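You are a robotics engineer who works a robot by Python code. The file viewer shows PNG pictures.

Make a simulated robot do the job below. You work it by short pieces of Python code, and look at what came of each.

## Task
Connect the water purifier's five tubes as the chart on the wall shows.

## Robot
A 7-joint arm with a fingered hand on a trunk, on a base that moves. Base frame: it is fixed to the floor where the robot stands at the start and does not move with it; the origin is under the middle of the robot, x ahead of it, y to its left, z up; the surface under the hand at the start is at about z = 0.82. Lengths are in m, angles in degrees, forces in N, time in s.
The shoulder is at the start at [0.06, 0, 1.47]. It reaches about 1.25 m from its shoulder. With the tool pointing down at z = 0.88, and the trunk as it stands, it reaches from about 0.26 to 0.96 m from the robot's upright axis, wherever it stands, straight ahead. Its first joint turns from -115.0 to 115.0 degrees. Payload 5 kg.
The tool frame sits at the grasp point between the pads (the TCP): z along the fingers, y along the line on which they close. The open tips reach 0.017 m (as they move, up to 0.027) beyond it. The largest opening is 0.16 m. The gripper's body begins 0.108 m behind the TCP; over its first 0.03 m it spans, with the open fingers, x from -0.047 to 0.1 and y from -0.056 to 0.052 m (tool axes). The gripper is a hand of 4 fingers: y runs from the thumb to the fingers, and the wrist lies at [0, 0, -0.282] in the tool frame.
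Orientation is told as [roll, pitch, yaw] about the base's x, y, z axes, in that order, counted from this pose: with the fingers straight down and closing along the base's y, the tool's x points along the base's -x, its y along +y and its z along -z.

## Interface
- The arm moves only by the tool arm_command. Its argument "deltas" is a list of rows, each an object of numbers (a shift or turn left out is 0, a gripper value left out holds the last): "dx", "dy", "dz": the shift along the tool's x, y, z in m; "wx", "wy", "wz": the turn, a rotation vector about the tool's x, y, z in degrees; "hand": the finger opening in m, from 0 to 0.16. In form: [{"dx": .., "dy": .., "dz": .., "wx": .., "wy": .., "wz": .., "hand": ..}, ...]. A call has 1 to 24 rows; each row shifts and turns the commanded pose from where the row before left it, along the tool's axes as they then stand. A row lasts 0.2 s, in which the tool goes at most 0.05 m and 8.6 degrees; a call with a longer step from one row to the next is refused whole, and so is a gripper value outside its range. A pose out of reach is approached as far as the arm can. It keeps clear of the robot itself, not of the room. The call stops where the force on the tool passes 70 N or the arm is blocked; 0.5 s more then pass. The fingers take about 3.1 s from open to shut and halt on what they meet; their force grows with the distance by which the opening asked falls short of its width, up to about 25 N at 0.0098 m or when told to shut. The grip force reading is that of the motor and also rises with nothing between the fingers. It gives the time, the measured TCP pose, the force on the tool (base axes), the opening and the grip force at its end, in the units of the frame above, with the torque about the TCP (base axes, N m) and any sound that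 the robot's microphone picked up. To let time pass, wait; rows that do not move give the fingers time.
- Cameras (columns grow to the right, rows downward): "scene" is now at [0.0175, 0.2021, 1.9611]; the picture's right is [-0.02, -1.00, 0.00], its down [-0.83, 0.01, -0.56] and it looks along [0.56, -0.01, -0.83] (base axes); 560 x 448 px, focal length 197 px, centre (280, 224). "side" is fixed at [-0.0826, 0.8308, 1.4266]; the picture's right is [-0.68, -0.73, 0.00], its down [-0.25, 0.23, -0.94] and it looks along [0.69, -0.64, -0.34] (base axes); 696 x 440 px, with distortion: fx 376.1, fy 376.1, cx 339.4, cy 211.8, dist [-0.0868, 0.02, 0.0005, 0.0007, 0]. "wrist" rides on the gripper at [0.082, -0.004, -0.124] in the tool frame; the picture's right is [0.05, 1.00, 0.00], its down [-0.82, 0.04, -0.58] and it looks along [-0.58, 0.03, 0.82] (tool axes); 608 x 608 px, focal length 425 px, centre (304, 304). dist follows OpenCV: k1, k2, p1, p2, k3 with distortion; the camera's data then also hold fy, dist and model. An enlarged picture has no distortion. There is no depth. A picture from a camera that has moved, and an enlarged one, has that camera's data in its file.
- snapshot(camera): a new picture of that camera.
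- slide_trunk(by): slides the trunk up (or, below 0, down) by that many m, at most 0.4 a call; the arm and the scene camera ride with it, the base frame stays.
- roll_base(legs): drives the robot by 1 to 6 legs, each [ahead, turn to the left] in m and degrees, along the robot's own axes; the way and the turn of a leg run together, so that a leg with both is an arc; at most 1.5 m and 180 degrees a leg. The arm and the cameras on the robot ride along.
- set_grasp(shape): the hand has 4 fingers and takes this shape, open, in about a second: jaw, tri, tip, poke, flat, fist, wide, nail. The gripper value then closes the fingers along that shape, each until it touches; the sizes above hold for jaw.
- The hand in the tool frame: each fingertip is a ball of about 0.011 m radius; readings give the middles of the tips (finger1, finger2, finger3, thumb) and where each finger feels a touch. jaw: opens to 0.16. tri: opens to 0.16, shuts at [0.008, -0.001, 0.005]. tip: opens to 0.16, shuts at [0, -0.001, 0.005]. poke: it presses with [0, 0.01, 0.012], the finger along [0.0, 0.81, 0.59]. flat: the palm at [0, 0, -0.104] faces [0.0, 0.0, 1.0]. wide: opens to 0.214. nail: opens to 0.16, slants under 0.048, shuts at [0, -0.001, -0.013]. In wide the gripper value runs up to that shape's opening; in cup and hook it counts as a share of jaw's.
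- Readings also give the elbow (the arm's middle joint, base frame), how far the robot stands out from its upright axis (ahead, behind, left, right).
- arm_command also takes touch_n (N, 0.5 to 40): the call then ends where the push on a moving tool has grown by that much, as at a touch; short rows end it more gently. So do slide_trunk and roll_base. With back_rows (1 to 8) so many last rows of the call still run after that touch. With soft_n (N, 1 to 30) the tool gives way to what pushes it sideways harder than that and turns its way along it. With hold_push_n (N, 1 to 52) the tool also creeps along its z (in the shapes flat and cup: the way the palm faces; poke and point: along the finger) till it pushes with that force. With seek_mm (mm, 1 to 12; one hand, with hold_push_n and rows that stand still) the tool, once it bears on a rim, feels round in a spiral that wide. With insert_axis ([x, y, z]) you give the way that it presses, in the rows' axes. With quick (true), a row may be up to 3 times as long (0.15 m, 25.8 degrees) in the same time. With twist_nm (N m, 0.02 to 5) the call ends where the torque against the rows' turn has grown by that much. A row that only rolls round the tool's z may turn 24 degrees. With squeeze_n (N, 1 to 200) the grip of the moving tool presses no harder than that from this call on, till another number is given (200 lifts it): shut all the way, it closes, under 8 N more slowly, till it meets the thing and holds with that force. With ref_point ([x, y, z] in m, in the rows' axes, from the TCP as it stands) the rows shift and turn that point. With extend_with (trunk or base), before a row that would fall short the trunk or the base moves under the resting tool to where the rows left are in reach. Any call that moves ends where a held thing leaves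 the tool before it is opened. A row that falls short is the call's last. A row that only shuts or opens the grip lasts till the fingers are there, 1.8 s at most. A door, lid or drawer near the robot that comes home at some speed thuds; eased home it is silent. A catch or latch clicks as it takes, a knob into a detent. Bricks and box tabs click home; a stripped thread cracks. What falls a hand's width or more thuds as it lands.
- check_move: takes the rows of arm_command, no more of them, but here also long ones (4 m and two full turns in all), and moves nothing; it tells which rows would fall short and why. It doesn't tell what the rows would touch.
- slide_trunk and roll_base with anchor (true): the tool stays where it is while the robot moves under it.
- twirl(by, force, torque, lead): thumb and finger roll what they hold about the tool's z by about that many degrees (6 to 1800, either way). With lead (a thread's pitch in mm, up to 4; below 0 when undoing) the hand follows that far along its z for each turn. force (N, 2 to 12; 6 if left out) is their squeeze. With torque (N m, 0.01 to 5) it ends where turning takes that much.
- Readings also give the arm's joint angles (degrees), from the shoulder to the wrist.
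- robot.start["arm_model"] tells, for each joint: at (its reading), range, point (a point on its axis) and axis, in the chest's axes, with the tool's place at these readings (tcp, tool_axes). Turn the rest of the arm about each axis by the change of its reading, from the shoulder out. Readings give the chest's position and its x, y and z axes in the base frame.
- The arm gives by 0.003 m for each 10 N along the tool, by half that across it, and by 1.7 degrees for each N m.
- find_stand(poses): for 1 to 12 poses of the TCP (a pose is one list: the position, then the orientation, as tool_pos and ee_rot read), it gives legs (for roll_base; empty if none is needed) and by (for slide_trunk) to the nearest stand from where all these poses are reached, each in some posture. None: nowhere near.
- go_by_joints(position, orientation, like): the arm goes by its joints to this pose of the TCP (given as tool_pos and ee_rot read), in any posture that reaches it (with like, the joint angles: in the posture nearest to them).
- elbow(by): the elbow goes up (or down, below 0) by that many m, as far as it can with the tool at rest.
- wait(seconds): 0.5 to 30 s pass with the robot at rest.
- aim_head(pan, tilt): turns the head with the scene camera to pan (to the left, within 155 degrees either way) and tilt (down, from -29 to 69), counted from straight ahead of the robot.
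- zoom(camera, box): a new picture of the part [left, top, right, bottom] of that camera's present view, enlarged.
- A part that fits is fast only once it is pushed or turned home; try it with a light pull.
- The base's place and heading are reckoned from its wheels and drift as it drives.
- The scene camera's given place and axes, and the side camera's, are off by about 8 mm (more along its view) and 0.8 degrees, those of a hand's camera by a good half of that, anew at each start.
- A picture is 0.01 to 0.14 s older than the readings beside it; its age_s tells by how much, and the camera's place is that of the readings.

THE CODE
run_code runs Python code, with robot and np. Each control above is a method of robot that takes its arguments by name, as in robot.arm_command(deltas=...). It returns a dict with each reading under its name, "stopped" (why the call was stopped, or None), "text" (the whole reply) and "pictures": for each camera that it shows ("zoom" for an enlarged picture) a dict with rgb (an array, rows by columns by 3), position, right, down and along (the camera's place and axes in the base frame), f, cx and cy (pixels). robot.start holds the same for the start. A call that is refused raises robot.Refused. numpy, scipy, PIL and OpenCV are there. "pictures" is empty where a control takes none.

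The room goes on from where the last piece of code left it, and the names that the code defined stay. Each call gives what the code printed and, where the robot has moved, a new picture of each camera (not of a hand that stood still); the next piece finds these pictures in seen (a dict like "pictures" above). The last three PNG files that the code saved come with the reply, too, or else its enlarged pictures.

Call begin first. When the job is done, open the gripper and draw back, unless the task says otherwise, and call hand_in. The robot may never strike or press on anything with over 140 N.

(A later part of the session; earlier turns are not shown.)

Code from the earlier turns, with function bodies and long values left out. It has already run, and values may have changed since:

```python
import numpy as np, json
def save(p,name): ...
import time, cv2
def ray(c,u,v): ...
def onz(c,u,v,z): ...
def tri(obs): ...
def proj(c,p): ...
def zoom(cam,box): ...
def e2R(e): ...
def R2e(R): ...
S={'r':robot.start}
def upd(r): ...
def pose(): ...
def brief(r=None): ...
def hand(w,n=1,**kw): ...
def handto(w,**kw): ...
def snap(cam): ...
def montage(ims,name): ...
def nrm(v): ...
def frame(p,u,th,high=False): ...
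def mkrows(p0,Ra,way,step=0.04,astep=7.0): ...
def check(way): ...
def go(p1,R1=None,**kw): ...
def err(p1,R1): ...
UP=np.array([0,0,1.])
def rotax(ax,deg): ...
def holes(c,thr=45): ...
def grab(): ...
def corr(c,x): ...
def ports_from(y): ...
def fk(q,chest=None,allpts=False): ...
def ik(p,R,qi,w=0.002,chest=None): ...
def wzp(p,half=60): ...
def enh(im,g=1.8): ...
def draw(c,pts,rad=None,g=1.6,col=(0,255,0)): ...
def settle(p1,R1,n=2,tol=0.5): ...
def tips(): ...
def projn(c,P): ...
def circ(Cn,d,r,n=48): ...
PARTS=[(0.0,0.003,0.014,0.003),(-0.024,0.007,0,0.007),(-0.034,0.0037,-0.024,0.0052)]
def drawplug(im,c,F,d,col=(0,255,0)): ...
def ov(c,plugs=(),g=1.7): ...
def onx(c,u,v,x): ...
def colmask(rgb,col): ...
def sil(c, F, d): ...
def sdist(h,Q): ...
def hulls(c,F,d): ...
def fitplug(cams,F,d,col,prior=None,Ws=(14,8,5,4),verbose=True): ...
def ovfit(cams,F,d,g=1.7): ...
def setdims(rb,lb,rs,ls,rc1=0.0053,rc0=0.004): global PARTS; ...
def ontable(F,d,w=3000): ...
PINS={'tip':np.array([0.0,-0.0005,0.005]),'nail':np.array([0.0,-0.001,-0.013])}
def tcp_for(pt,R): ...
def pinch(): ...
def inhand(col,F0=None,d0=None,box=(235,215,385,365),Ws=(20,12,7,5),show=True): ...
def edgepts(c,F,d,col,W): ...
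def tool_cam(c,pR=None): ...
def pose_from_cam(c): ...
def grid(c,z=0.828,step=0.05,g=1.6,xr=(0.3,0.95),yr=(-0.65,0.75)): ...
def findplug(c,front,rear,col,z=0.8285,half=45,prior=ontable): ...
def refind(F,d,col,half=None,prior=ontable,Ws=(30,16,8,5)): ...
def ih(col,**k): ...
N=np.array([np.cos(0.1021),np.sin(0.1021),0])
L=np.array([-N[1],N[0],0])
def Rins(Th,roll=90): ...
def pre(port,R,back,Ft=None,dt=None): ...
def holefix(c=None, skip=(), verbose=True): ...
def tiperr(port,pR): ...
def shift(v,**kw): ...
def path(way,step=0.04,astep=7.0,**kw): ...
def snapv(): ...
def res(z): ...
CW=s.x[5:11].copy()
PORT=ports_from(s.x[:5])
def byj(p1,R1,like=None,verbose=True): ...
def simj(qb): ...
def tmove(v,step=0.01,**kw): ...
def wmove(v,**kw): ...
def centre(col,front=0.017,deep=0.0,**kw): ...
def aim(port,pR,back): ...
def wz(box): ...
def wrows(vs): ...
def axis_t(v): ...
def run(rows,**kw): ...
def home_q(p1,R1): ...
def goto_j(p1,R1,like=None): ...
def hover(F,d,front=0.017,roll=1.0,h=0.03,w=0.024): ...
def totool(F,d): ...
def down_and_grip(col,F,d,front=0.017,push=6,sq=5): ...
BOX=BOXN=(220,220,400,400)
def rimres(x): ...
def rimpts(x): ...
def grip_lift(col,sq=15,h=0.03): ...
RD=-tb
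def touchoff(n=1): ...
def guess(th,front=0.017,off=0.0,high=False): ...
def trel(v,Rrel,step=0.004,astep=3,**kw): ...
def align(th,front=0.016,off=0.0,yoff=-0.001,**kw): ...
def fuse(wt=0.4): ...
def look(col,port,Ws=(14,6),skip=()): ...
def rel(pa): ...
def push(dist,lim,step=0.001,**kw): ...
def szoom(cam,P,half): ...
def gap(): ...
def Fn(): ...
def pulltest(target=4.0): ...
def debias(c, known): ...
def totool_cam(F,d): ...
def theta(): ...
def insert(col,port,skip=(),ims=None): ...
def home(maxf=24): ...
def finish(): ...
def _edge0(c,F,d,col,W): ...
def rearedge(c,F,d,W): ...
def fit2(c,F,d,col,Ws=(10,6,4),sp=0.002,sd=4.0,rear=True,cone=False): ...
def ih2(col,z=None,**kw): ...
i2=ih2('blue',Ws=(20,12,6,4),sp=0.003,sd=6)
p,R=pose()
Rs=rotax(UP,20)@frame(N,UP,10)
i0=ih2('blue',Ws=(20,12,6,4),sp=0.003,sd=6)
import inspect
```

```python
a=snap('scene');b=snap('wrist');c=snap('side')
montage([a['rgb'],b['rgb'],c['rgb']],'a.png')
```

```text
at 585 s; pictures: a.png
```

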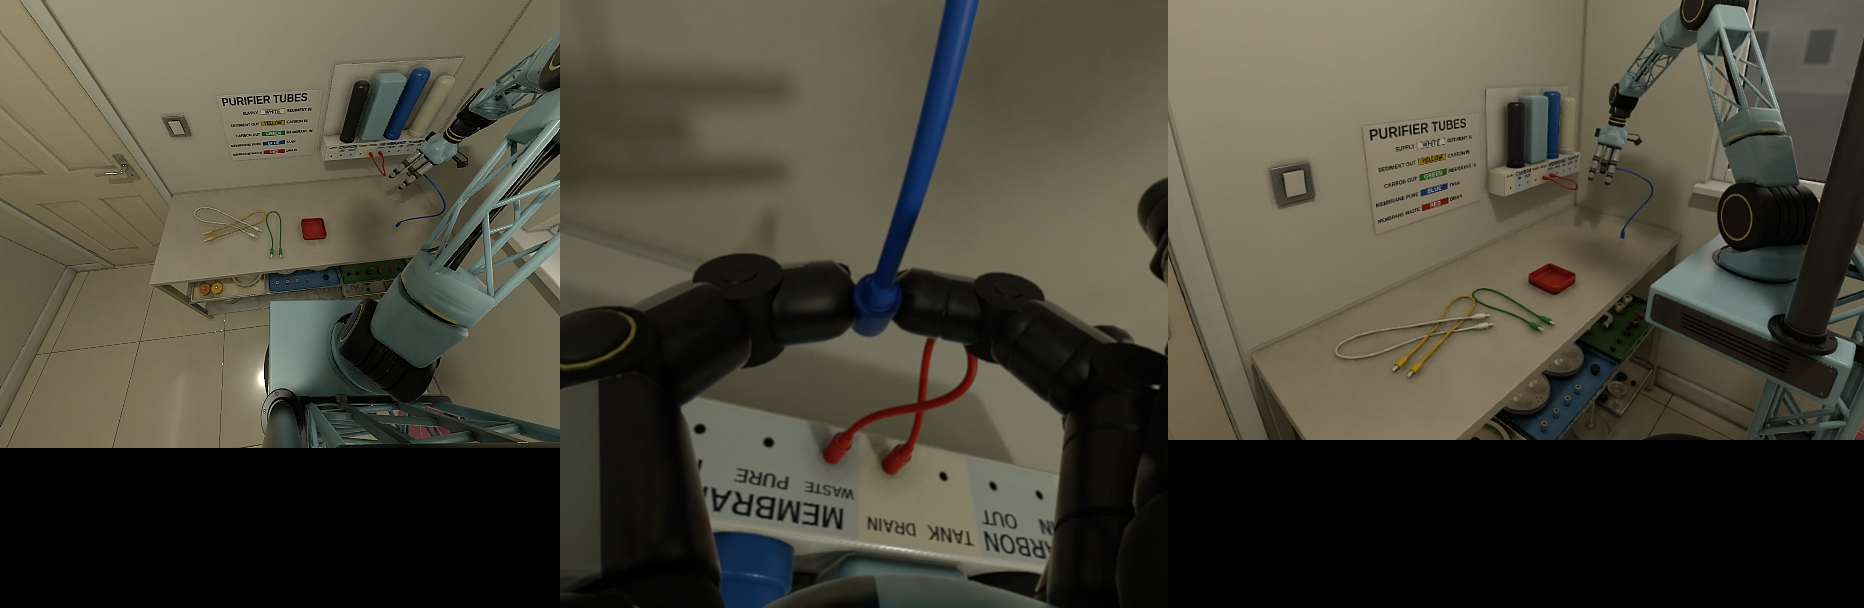

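```python
def look(col,port,Ws=(14,6),skip=()):
    c=corr(snap('wrist'),CW)
    if S.get('nostem'): im=ih2(col,Ws=tuple(Ws)+(4,),sp=0.003,sd=6)
    else: im=ih(col,Ws=Ws)
    fuse(); pR=holefix(c,skip=tuple(skip)+(port,)); e=tiperr(port,pR)
    ct=tool_cam(S['zlast']); p,R=pR
    P=projn(ct,(circ(PORT[port],N,0.0037)-p)@R); cv2.polylines(im,[np.round((P-.5)*16).astype(np.int32)],True,(0,255,255),1,cv2.LINE_AA,4)
    return im,pR,e
Ri=Rins(38)
p1=tcp_for(PORT[6]-0.17*N+0.01*UP,Ri); print(p1, pinch(), gap())
check([(p1,Ri)])
r=go(p1,Ri,step=0.03,astep=8); brief(); tips()
im=ih2('blue',Ws=(20,12,6,4),sp=0.003,sd=6); touchoff()
montage([im],'a.png')
```

```text
[ 0.7079 -0.3617  1.0541] [ 0.6688 -0.3627  1.089 ] 200.9428161250191
every row is in reach
fingertips at the last pose, as now bent (base frame): [[0.689, -0.386, 0.96], [0.7, -0.354, 1.04], [0.732, -0.344, 0.96], [0.697, -0.352, 1.072]]
t 589.1 pos [0.7074, -0.3626, 1.0552] rot [-90.2, -0.1, 44.1] F [0.4, 0.3, -1.1] T [0.0, -0.03, 0.01] w 0.0094 ff 20.1 stop None
   q [-29.5, 66.1, -57.6, 129.1, 31.0, -58.2, -138.7] elbow [0.4841, 0.1987, 1.3458]
w 0.0094 ff 20.1 F [0.4, 0.3, -1.1] tips [0.0008, 0.0162, -0.0121] [-0.0002, -0.0171, -0.0144] touch [None, [-0.0001, 0.0083, -0.0132], None, [0.0002, -0.0066, -0.0141]] stop None None
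inhand theta 36.1 yaw -4.8 front 14.8 off [-0.3  0.6 -0.3] n [0, 22, 0, 7] res 0.22
touch mid [  0.05   0.85 -13.65] -> offset [ 0.0875 -1.1375]
at 590 s; pictures: scene, wrist, side, a.png
```

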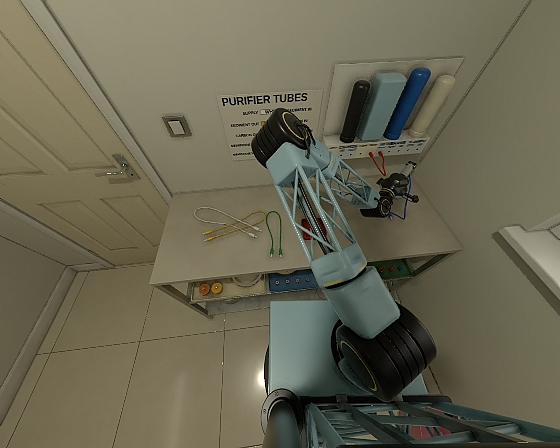

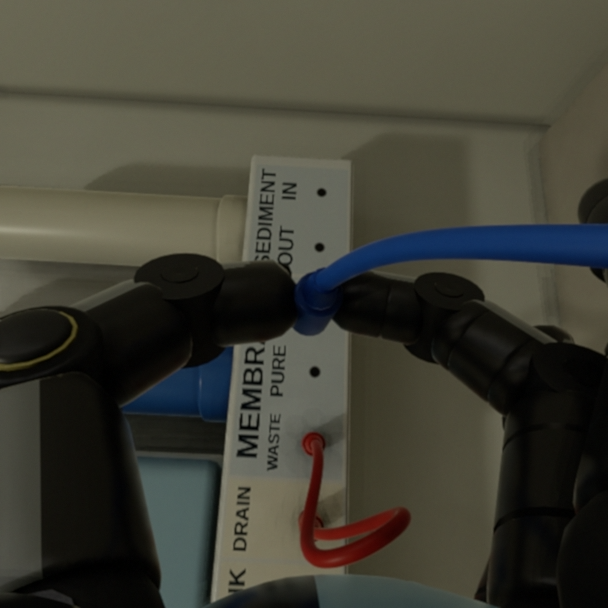

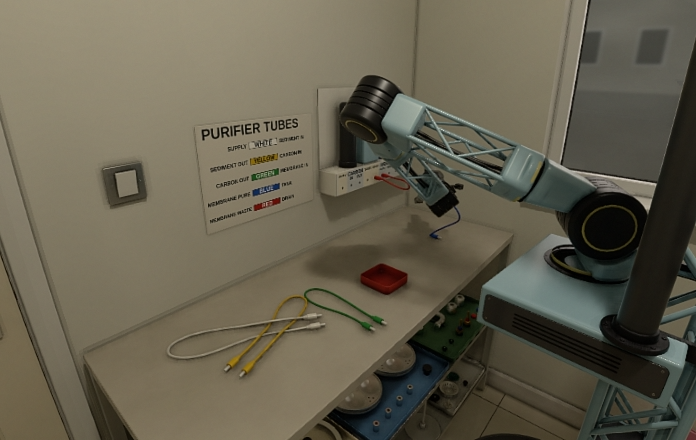

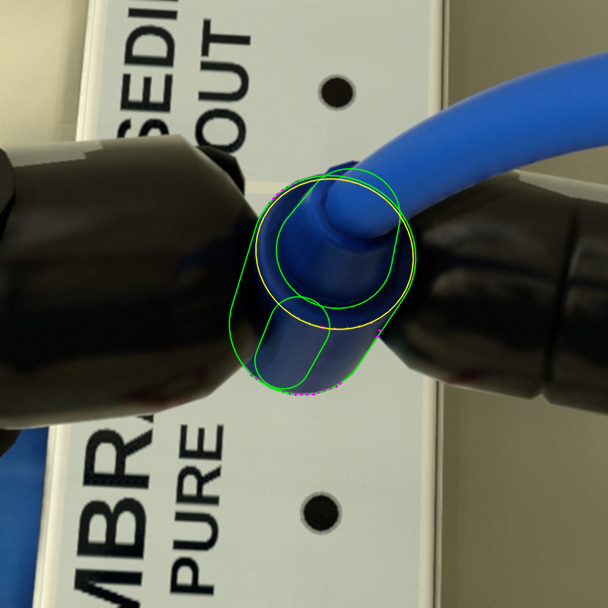

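```python
p,R=pose(); dw=R@S['dt']; print('dir left %.1f up %.1f'%(np.degrees(np.arctan2(dw@L,dw@N)),np.degrees(np.arcsin(dw[2]))))
Ri=rotax(L,2.5)@Rins(37.5); dw=Ri@S['dt']; print('dir left %.1f up %.1f'%(np.degrees(np.arctan2(dw@L,dw@N)),np.degrees(np.arcsin(dw[2]))))
p1=pre(6,Ri,0.055); check([(p1,Ri)])
r=go(p1,Ri,step=0.02); brief(); tips()
im,pR,e=look('blue',6,skip=(4,5))
z=szoom('side',PORT[5]-0.06*N,45)
montage([im,z['rgb']],'a.png')
```

```text
dir left 2.2 up 5.0
dir left 1.4 up 2.3
every row is in reach
fingertips at the last pose, as now bent (base frame): [[0.77, -0.378, 0.949], [0.785, -0.345, 1.028], [0.814, -0.336, 0.947], [0.785, -0.344, 1.06]]
t 596.0 pos [0.7935, -0.3544, 1.0429] rot [-88.6, 1.9, 43.6] F [-2.5, 1.5, -0.8] T [-0.04, -0.01, 0.22] w 0.0091 ff 20.3 stop None
   q [-29.9, 68.9, -57.6, 117.6, 35.9, -47.3, -146.0] elbow [0.4887, 0.2046, 1.3274]
w 0.0091 ff 20.3 F [-2.5, 1.5, -0.8] tips [0.0008, 0.0162, -0.0121] [-0.0005, -0.0168, -0.0138] touch [None, [-0.0006, 0.0072, -0.0129], None, [0.0005, -0.0077, -0.013]] stop None None
inhand theta 36.3 yaw -5.3 front 13.1 off [-0.2  0.4 -0.2] n [0, 19, 0, 12] res 0.68
  off touch 0.0 vision -0.3
holes [9, 8, 7] shift [ 0.6482 -0.4339  0.4492] res 0.4624766617230307
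tip rel port (N,L,U) mm [-56.8407   0.773   -1.0278] dir left 1.6 up 3.0
at 598 s; pictures: scene, wrist, side, a.png
```

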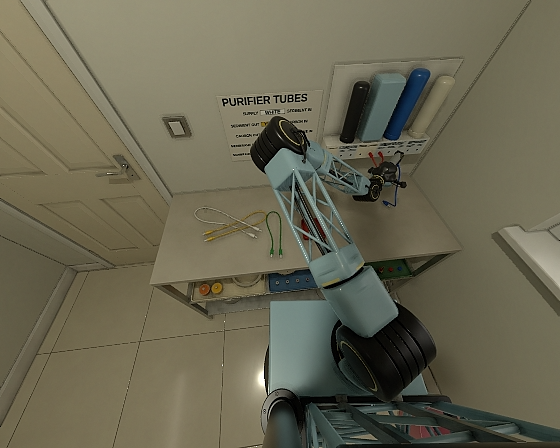

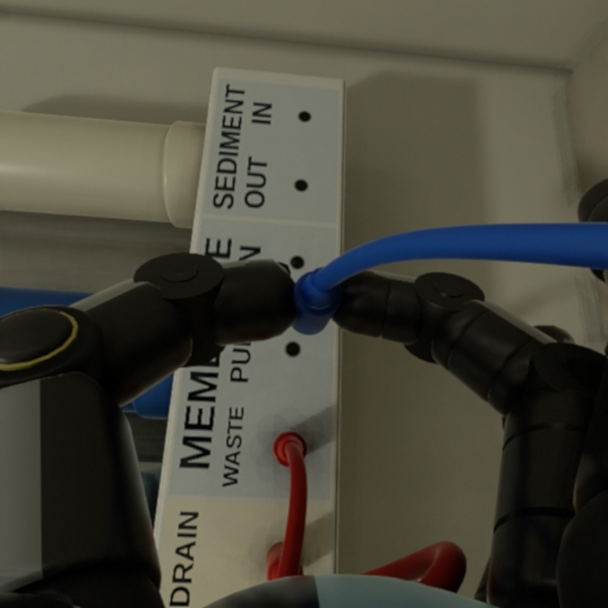

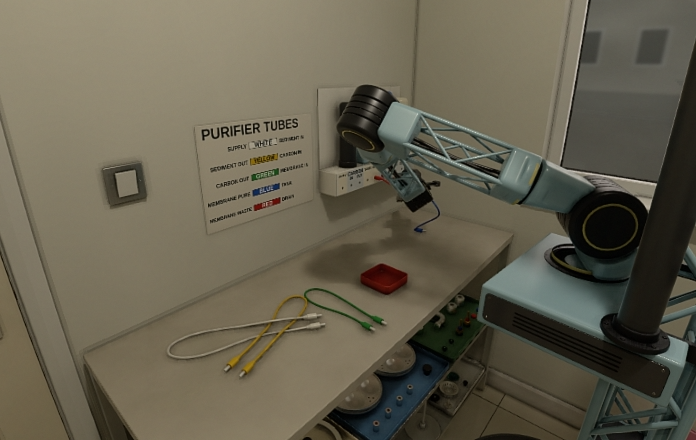

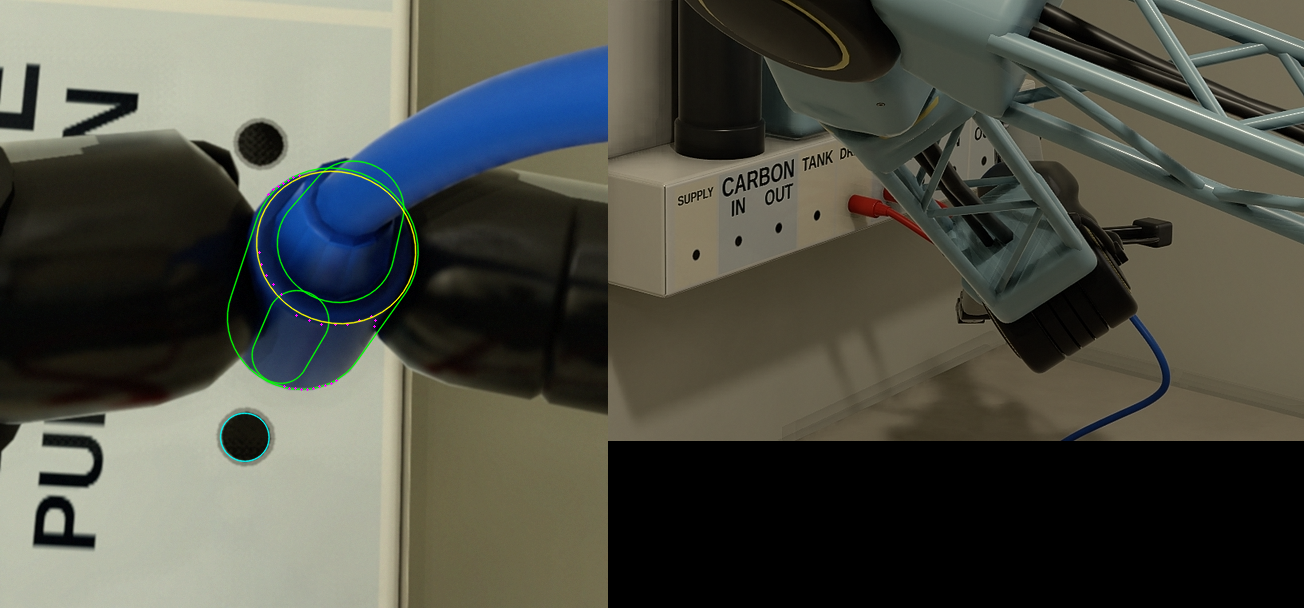

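```python
r=run(wrows([0.011*N]*4),touch_n=8); brief(); tips()
im,pR,e=look('blue',6,skip=(4,5))
montage([im,enh(S['zlast']['rgb'])],'a.png')
```

```text
t 605.0 pos [0.8368, -0.3499, 1.0426] rot [-88.7, 2.1, 44.1] F [-3.7, -0.6, -2.2] T [-0.11, 0.0, 0.39] w 0.0092 ff 20.3 stop None
   q [-29.2, 69.8, -57.8, 111.9, 37.9, -43.4, -149.0] elbow [0.4966, 0.2002, 1.3161]
w 0.0092 ff 20.3 F [-3.7, -0.6, -2.2] tips [0.0008, 0.0162, -0.0121] [-0.0005, -0.0168, -0.0138] touch [None, [-0.0001, 0.0074, -0.0131], None, [0.0006, -0.0075, -0.013]] stop None None
inhand theta 35.8 yaw -8.5 front 14.4 off [-0.   0.1  0. ] n [0, 18, 0, 12] res 1.14
  off touch 0.2 vision 0.0
holes [9, 8, 7] shift [0.2784 0.2889 0.4806] res 0.13948285561093599
tip rel port (N,L,U) mm [-11.7055   0.3854   1.4867] dir left 2.5 up 6.1
at 606 s; pictures: scene, wrist, side, a.png
```

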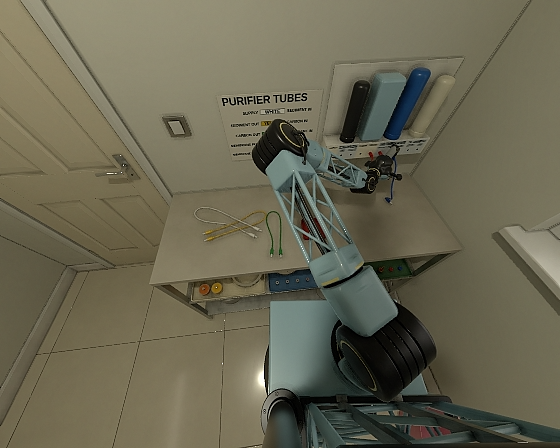

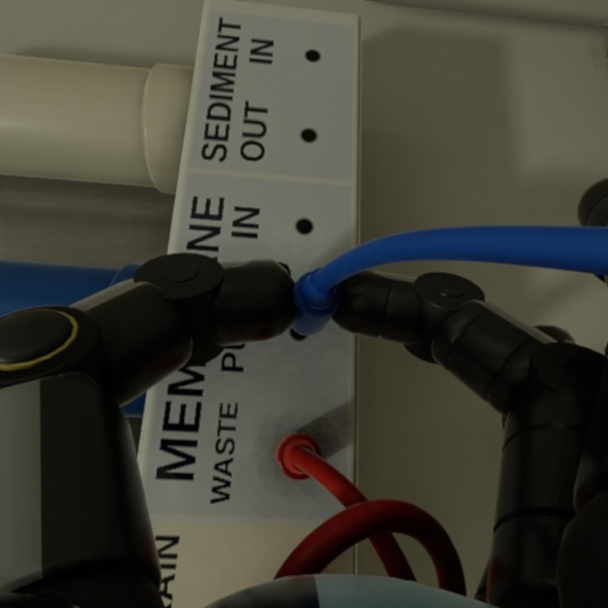

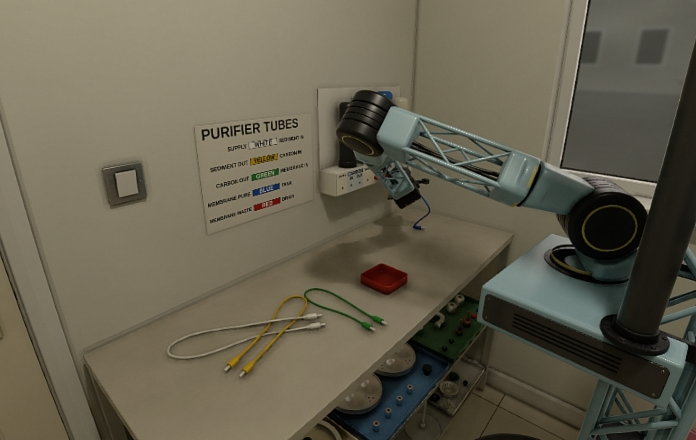

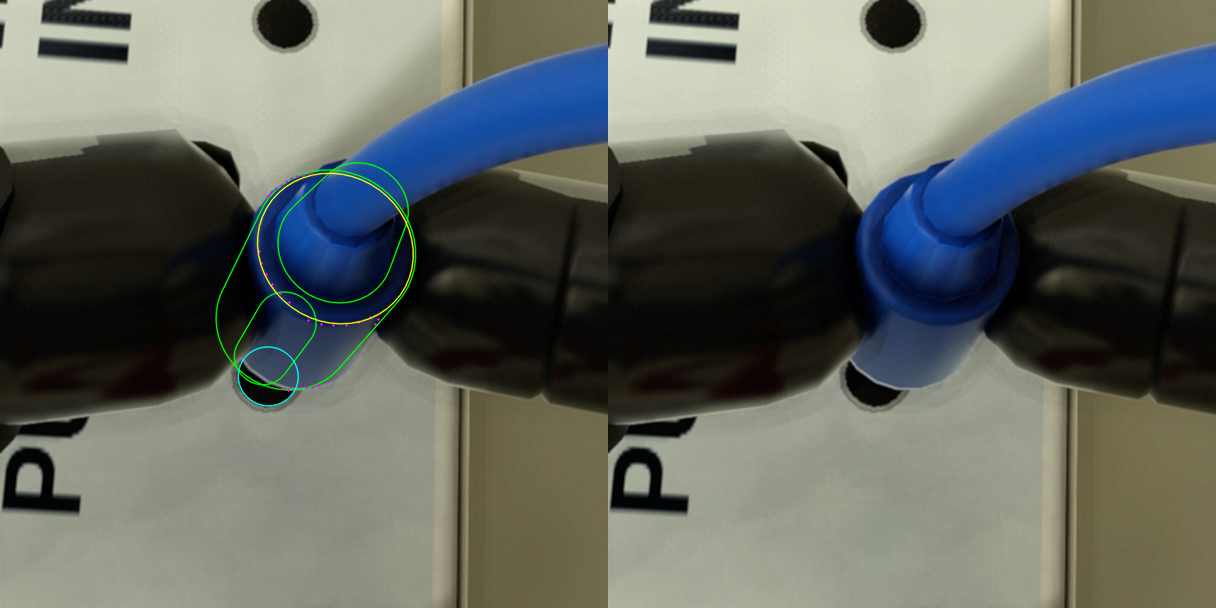

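```python
print(PARTS)
z=S['zlast']; F0,d0=S['Ft'].copy(),S['dt'].copy()
dt=nrm([-np.cos(np.radians(36.2)),-np.tan(np.radians(5)),np.sin(np.radians(36.2))]); S['dt']=dt; S['Ft']=PINS['nail']+0.014*dt+np.array([-0.0002,0.0004,-0.0002])
im=ih2('white',z=z,Ws=(6,4,4),sp=0.002,sd=4)
tiperr(6,pR)
montage([im],'a.png')
```

```text
[(0.0, np.float64(0.003220672844740737), np.float64(0.014708118277014456), np.float64(0.003220672844740737)), (np.float64(-0.02357460399774999), np.float64(0.007474830956312458), 0, np.float64(0.007474830956312458)), (np.float64(-0.03357460399774999), 0.004, np.float64(-0.02357460399774999), 0.0053)]
inhand theta 36.8 yaw -4.8 front 14.7 off [-0.   0.2  0. ] n [0, 33, 0, 7] res 0.32
tip rel port (N,L,U) mm [-11.3507  -0.0856  -0.4749] dir left 1.4 up 2.4
at 606 s; pictures: a.png
```

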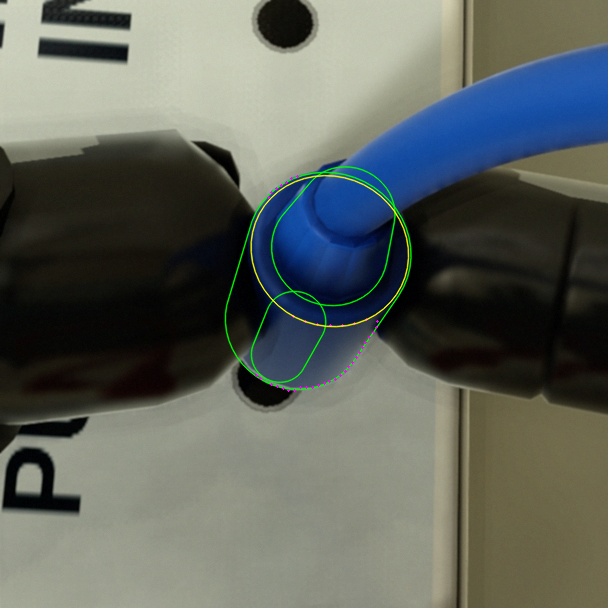

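```python
pa=pose()[0]
r=run(wrows([0.0004*UP+0.005*N,0.005*N]+[0.002*N]*6),touch_n=6); tips(); print(rel(pa),'expected 21.7; pinch-face %.1f'%gap())
z=wz(BOX); montage([enh(z['rgb'])],'a.png')
```

```text
!! stopped in row 6: the force on the tool changed by as much as was asked; the commanded pose now lies on the row's line, as far along as the tool got
w 0.0092 ff 20.4 F [-4.7, -0.3, 0.0] tips [0.0008, 0.0162, -0.0121] [0.0002, -0.0172, -0.0147] touch [None, [0.0004, 0.0077, -0.0128], None, [-0.0002, -0.0066, -0.0139]] stop stopped in row 6: the force on the tool changed by as much as was asked; the commanded pose now lies on the row's line, as far along as the tool got None
[12.1  1.2 -0.1] expected 21.7; pinch-face 28.5
at 612 s; pictures: scene, wrist, side, a.png
```

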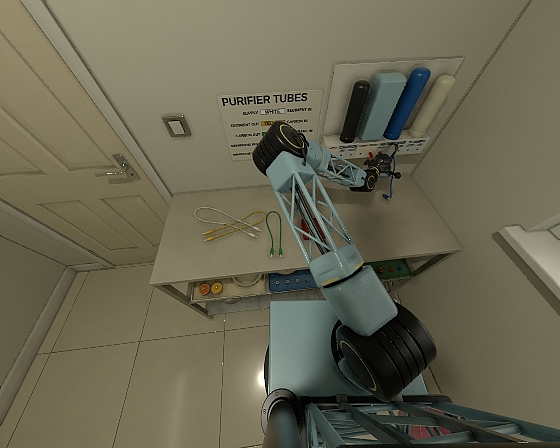

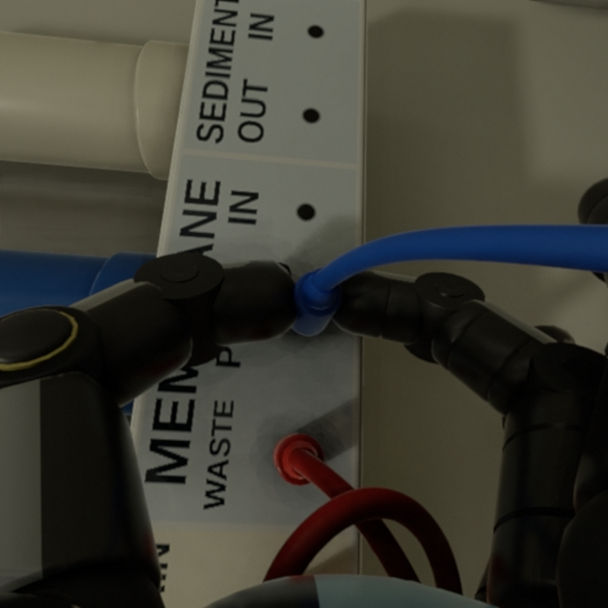

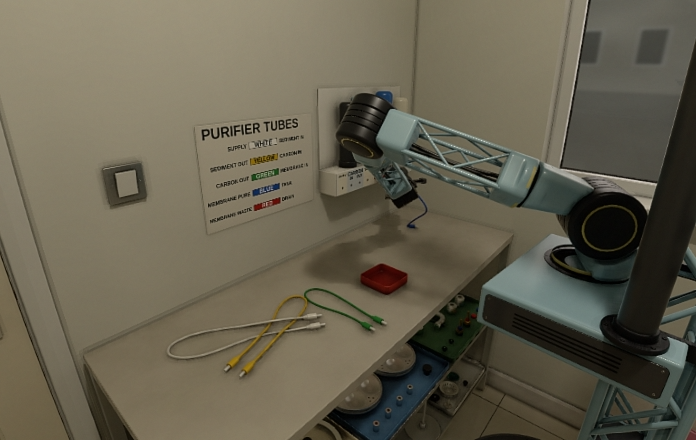

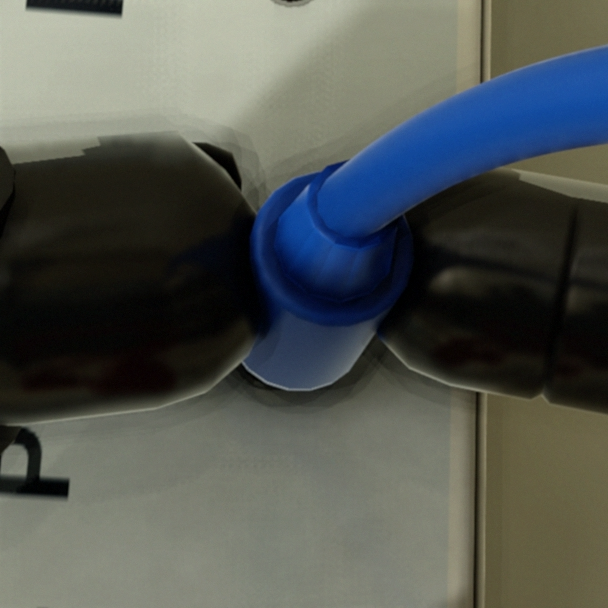

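```python
im,pR,e=look('white',6,Ws=(6,4),skip=(4,5)); brief()
montage([im],'a.png')
```

```text
inhand theta 36.3 yaw -4.9 front 15.3 off [0.  0.5 0.1] n [0, 31, 0, 7] res 0.13
  off touch -0.4 vision 0.1
holes [9, 8, 7] shift [-0.3766 -1.1159 -0.515 ] res 0.2109489527759365
tip rel port (N,L,U) mm [ 1.578   0.4056 -1.3289] dir left 2.4 up 2.6
t 612.4 pos [0.8487, -0.3475, 1.0425] rot [-88.8, 2.1, 44.5] F [-4.7, -0.3, 0.0] T [-0.08, 0.01, 0.32] w 0.0092 ff 20.4 stop stopped in row 6: the force on the tool changed by as much as was asked; the commanded pose now lies on the row's line, as far along as the tool got
   q [-29.1, 70.6, -58.1, 110.1, 38.4, -42.4, -149.4] elbow [0.4974, 0.1996, 1.3113]
at 612 s; pictures: a.png
```

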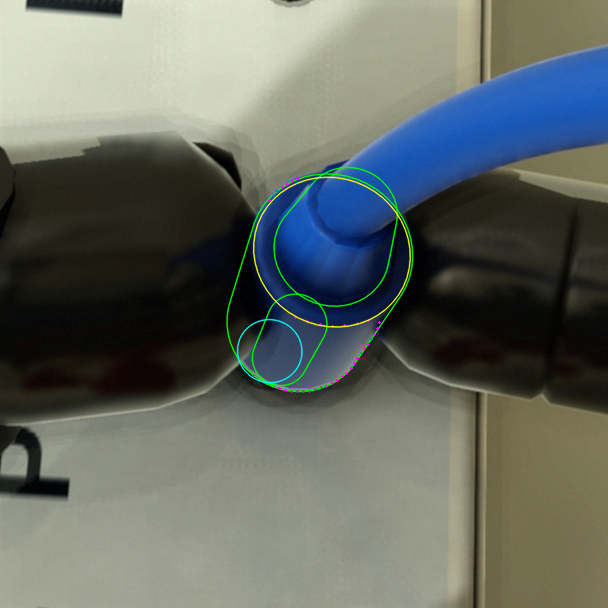

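```python
pa=pose()[0]
r=run(wrows([-0.002*N,0.0013*UP-0.0005*L,np.zeros(3)])); print(rel(pa),r['wrist_force'])
r=run(wrows([0.0015*N]*8),touch_n=6); tips(); print(rel(pa),'expected 9.5; pinch-face %.1f'%gap())
im,pR,e=look('white',6,Ws=(6,4),skip=(4,5))
montage([im],'a.png')
```

```text
[ 0.4 -1.7  1.4] [-3.8, -0.3, -1.8]
!! stopped in row 8: the force on the tool changed by as much as was asked; the commanded pose now lies on the row's line, as far along as the tool got
w 0.0091 ff 20.5 F [-3.7, -1.2, -1.4] tips [0.0008, 0.0162, -0.0121] [0.0002, -0.0172, -0.0147] touch [None, [0.0004, 0.0086, -0.0128], None, [-0.0005, -0.007, -0.0142]] stop stopped in row 8: the force on the tool changed by as much as was asked; the commanded pose now lies on the row's line, as far along as the tool got None
[ 4.4 -0.5  0.4] expected 9.5; pinch-face 24.2
inhand theta 37.2 yaw -4.6 front 15.6 off [0.1 0.5 0.1] n [0, 34, 0, 8] res 0.18
  off touch -0.8 vision 0.1
holes [9, 8, 7] shift [-0.0561  0.1104 -0.6241] res 0.08702954121184803
tip rel port (N,L,U) mm [ 5.8166 -0.2386 -0.1635] dir left 1.5 up 2.3
at 616 s; pictures: scene, wrist, side, a.png
```

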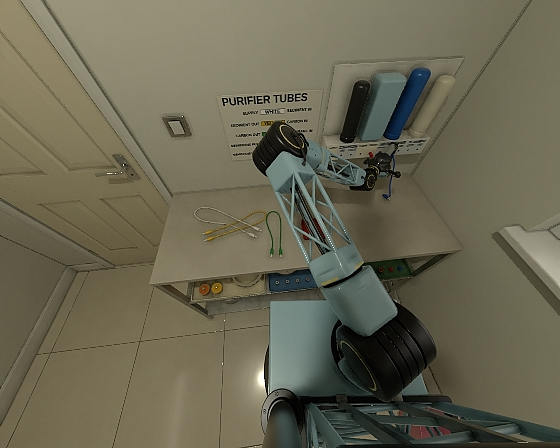

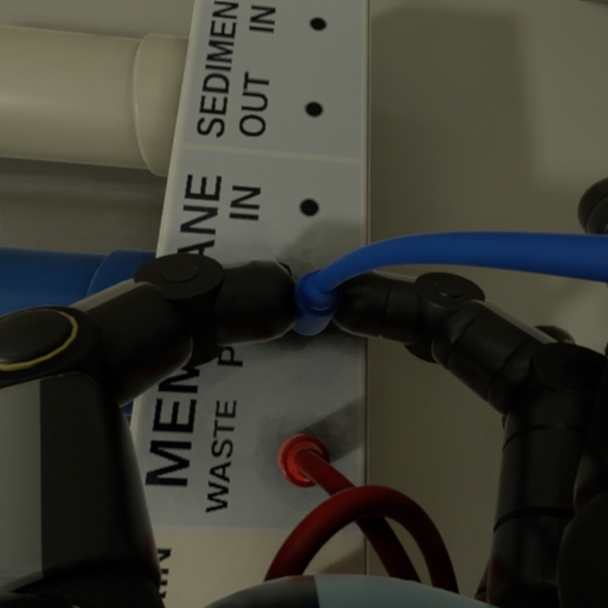

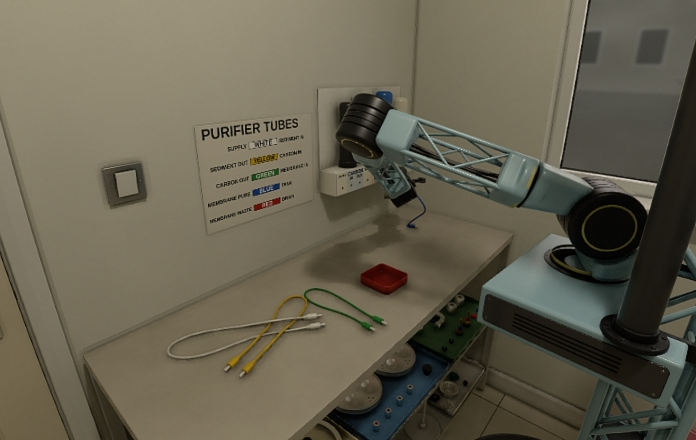

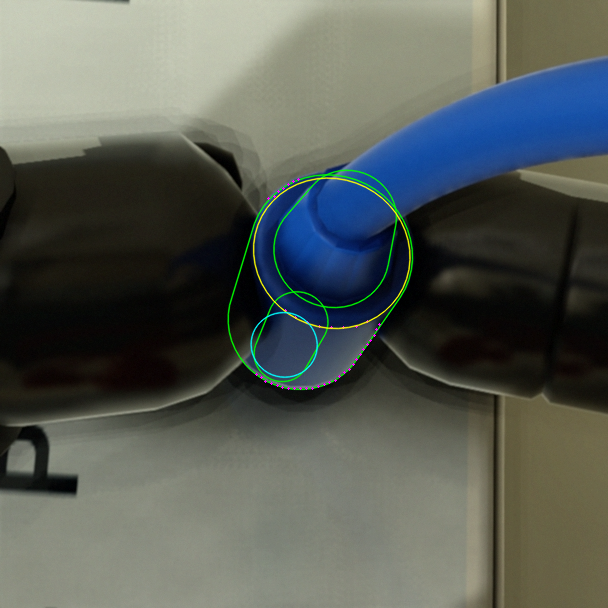

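```python
for k in range(3):
    r=push(0.003,8); print('  pinch-face %.1f'%gap(), r['wrist_torque'], r['touch'][1], r['touch'][3])
    if Fn()<-9: break
im,pR,e=look('white',6,Ws=(6,4),skip=(4,5))
z=szoom('scene',PORT[5]-0.04*N,22)
montage([im,enh(z['rgb'])],'a.png')
```

```text
moved [ 1.6 -0.9  1.4] F(N,L,U) [-8.7  0.5 -0.7] w 0.009 ff 19.5
  pinch-face 22.4 [-0.15, 0.01, 0.4] [0.0001, 0.0081, -0.0126] [-0.0002, -0.0069, -0.0138]
moved [ 2.1 -0.3 -1. ] F(N,L,U) [-11.8   2.1  -2.5] w 0.0093 ff 19.7
  pinch-face 20.4 [-0.18, 0.0, 0.41] [-0.0002, 0.0077, -0.0135] [0.0006, -0.0072, -0.0142]
inhand theta 36.1 yaw -4.0 front 15.0 off [-0.2  0.5 -0.2] n [0, 32, 0, 7] res 0.31
  off touch -1.0 vision -0.2
holes [9, 8, 7] shift [-0.3498  0.0183 -0.0211] res 0.08690204777477106
tip rel port (N,L,U) mm [ 9.2317 -0.3166 -0.0873] dir left 2.0 up 1.5
at 618 s; pictures: scene, wrist, side, a.png
```

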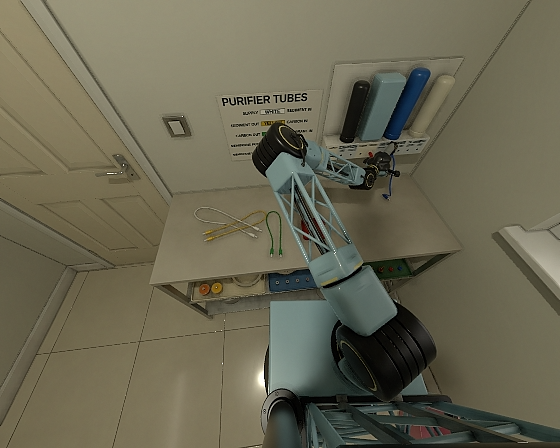

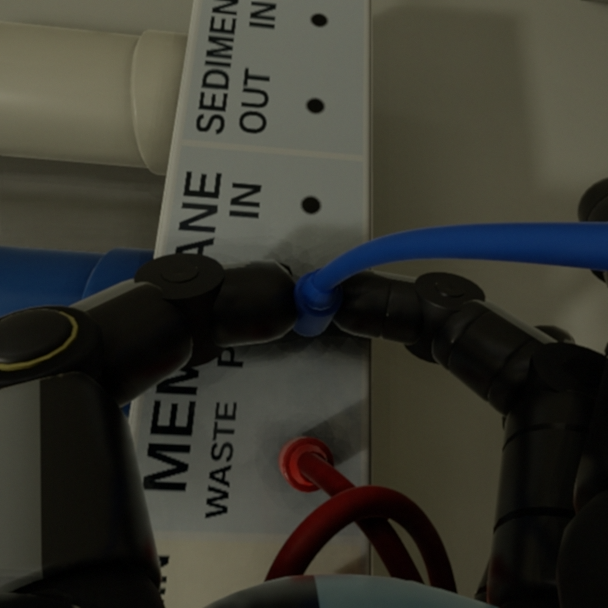

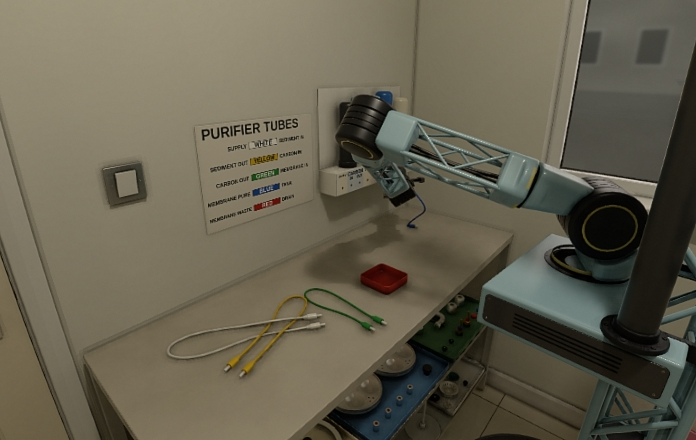

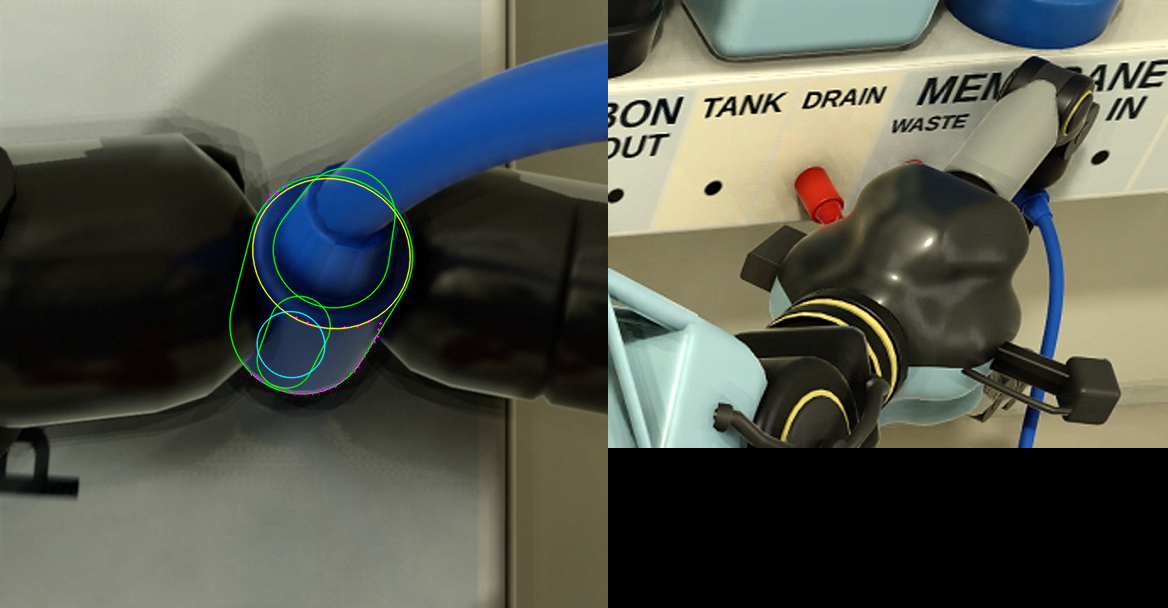

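```python
got=home(maxf=27); print(got, S['r']['wrist_torque'])
im,pR,e=look('white',6,Ws=(6,4),skip=(4,5))
montage([im],'a.png')
```

```text
moved [ 1.4 -0.4  0.7] F(N,L,U) [-14.2   1.8  -1.1] w 0.0093 ff 24.4
   pinch-face 19.0
moved [-0.1  1.1  0.3] F(N,L,U) [-16.6   1.7  -0.4] w 0.0093 ff 24.6
   pinch-face 19.1
moved [2.7 0.3 0.2] F(N,L,U) [-19.4   2.6  -1. ] w 0.0102 ff 25.0
   pinch-face 16.4
moved [-0.5 -0.4  0. ] F(N,L,U) [-21.2   1.8  -1.6] w 0.0102 ff 25.0
   pinch-face 16.9
!! heard: snap
moved [ 5.9 -0.5  0.2] F(N,L,U) [-18.1   3.   -0.3] w 0.0102 ff 25.0
   pinch-face 11.0
True [-0.2, -0.01, 0.57]
inhand theta 37.1 yaw -3.7 front 14.0 off [-0.5  0.6 -0.6] n [0, 29, 0, 7] res 0.20
  off touch 0.0 vision -0.8
holes [9, 8, 7] shift [ 0.7679  0.7081 -0.1612] res 0.17366690209422586
tip rel port (N,L,U) mm [16.7316 -0.4063 -0.2457] dir left 1.1 up 1.2
at 623 s; pictures: scene, wrist, side, a.png
```

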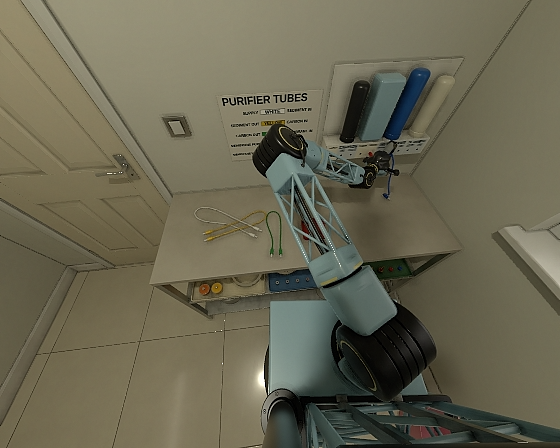

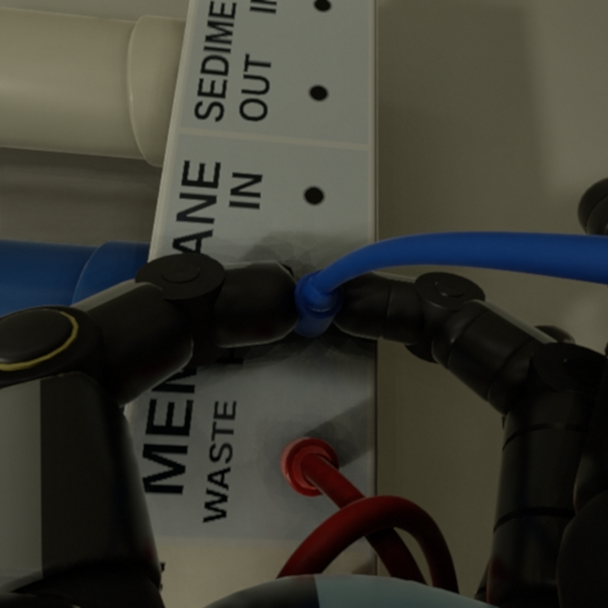

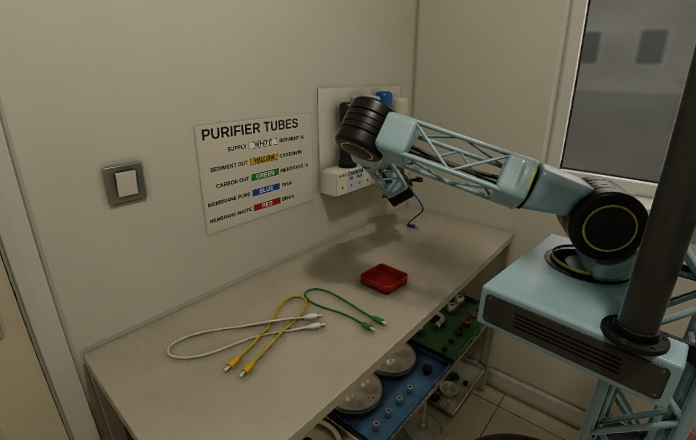

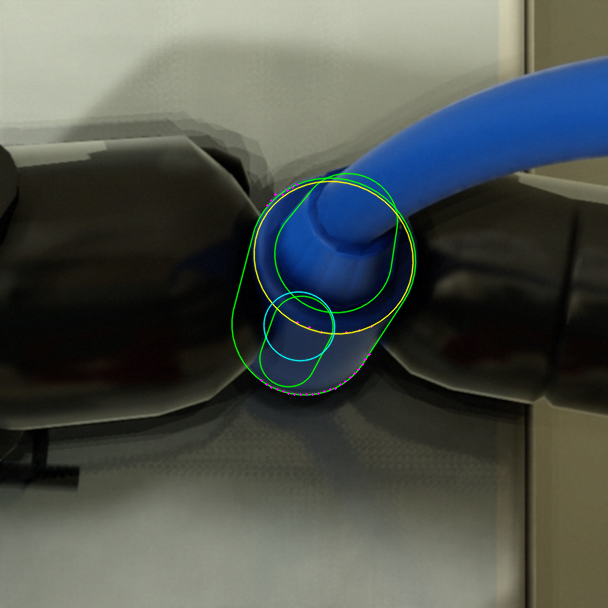

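```python
pulltest(target=1.0); r=handto(0.030); tips()
r=wmove(-0.012*N+0.02*L); r=wmove(-0.06*N+0.03*L+0.02*UP); brief()
r=wmove(-0.12*N+0.03*UP); brief()
z=szoom('scene',PORT[5]-0.10*N-0.08*UP,50); z2=szoom('side',PORT[5]-0.10*N-0.08*UP,70)
montage([enh(z['rgb']),enh(z2['rgb'])],'a.png')
```

```text
pull 1.7 N, pinch-face 14.6
w 0.0305 ff 0.0 F [-3.5, 1.3, -1.2] tips [-0.0004, 0.0255, -0.0118] [-0.0001, -0.0281, -0.0139] touch None stop None None
t 629.1 pos [0.788, -0.3046, 1.0643] rot [-88.3, 1.8, 43.4] F [0.1, -0.6, -0.8] T [0.06, 0.0, 0.0] w 0.0303 ff 0.0 stop None
   q [-36.4, 66.5, -59.6, 120.6, 38.9, -44.2, -148.5] elbow [0.4594, 0.2477, 1.3461]
t 632.2 pos [0.6689, -0.3169, 1.0938] rot [-88.4, 1.7, 43.6] F [0.0, -0.5, 0.2] T [0.02, -0.03, 0.06] w 0.0303 ff 0.0 stop None
   q [-37.3, 59.5, -61.3, 136.9, 29.6, -55.6, -142.3] elbow [0.4342, 0.2361, 1.4014]
at 633 s; pictures: scene, wrist, side, a.png
```

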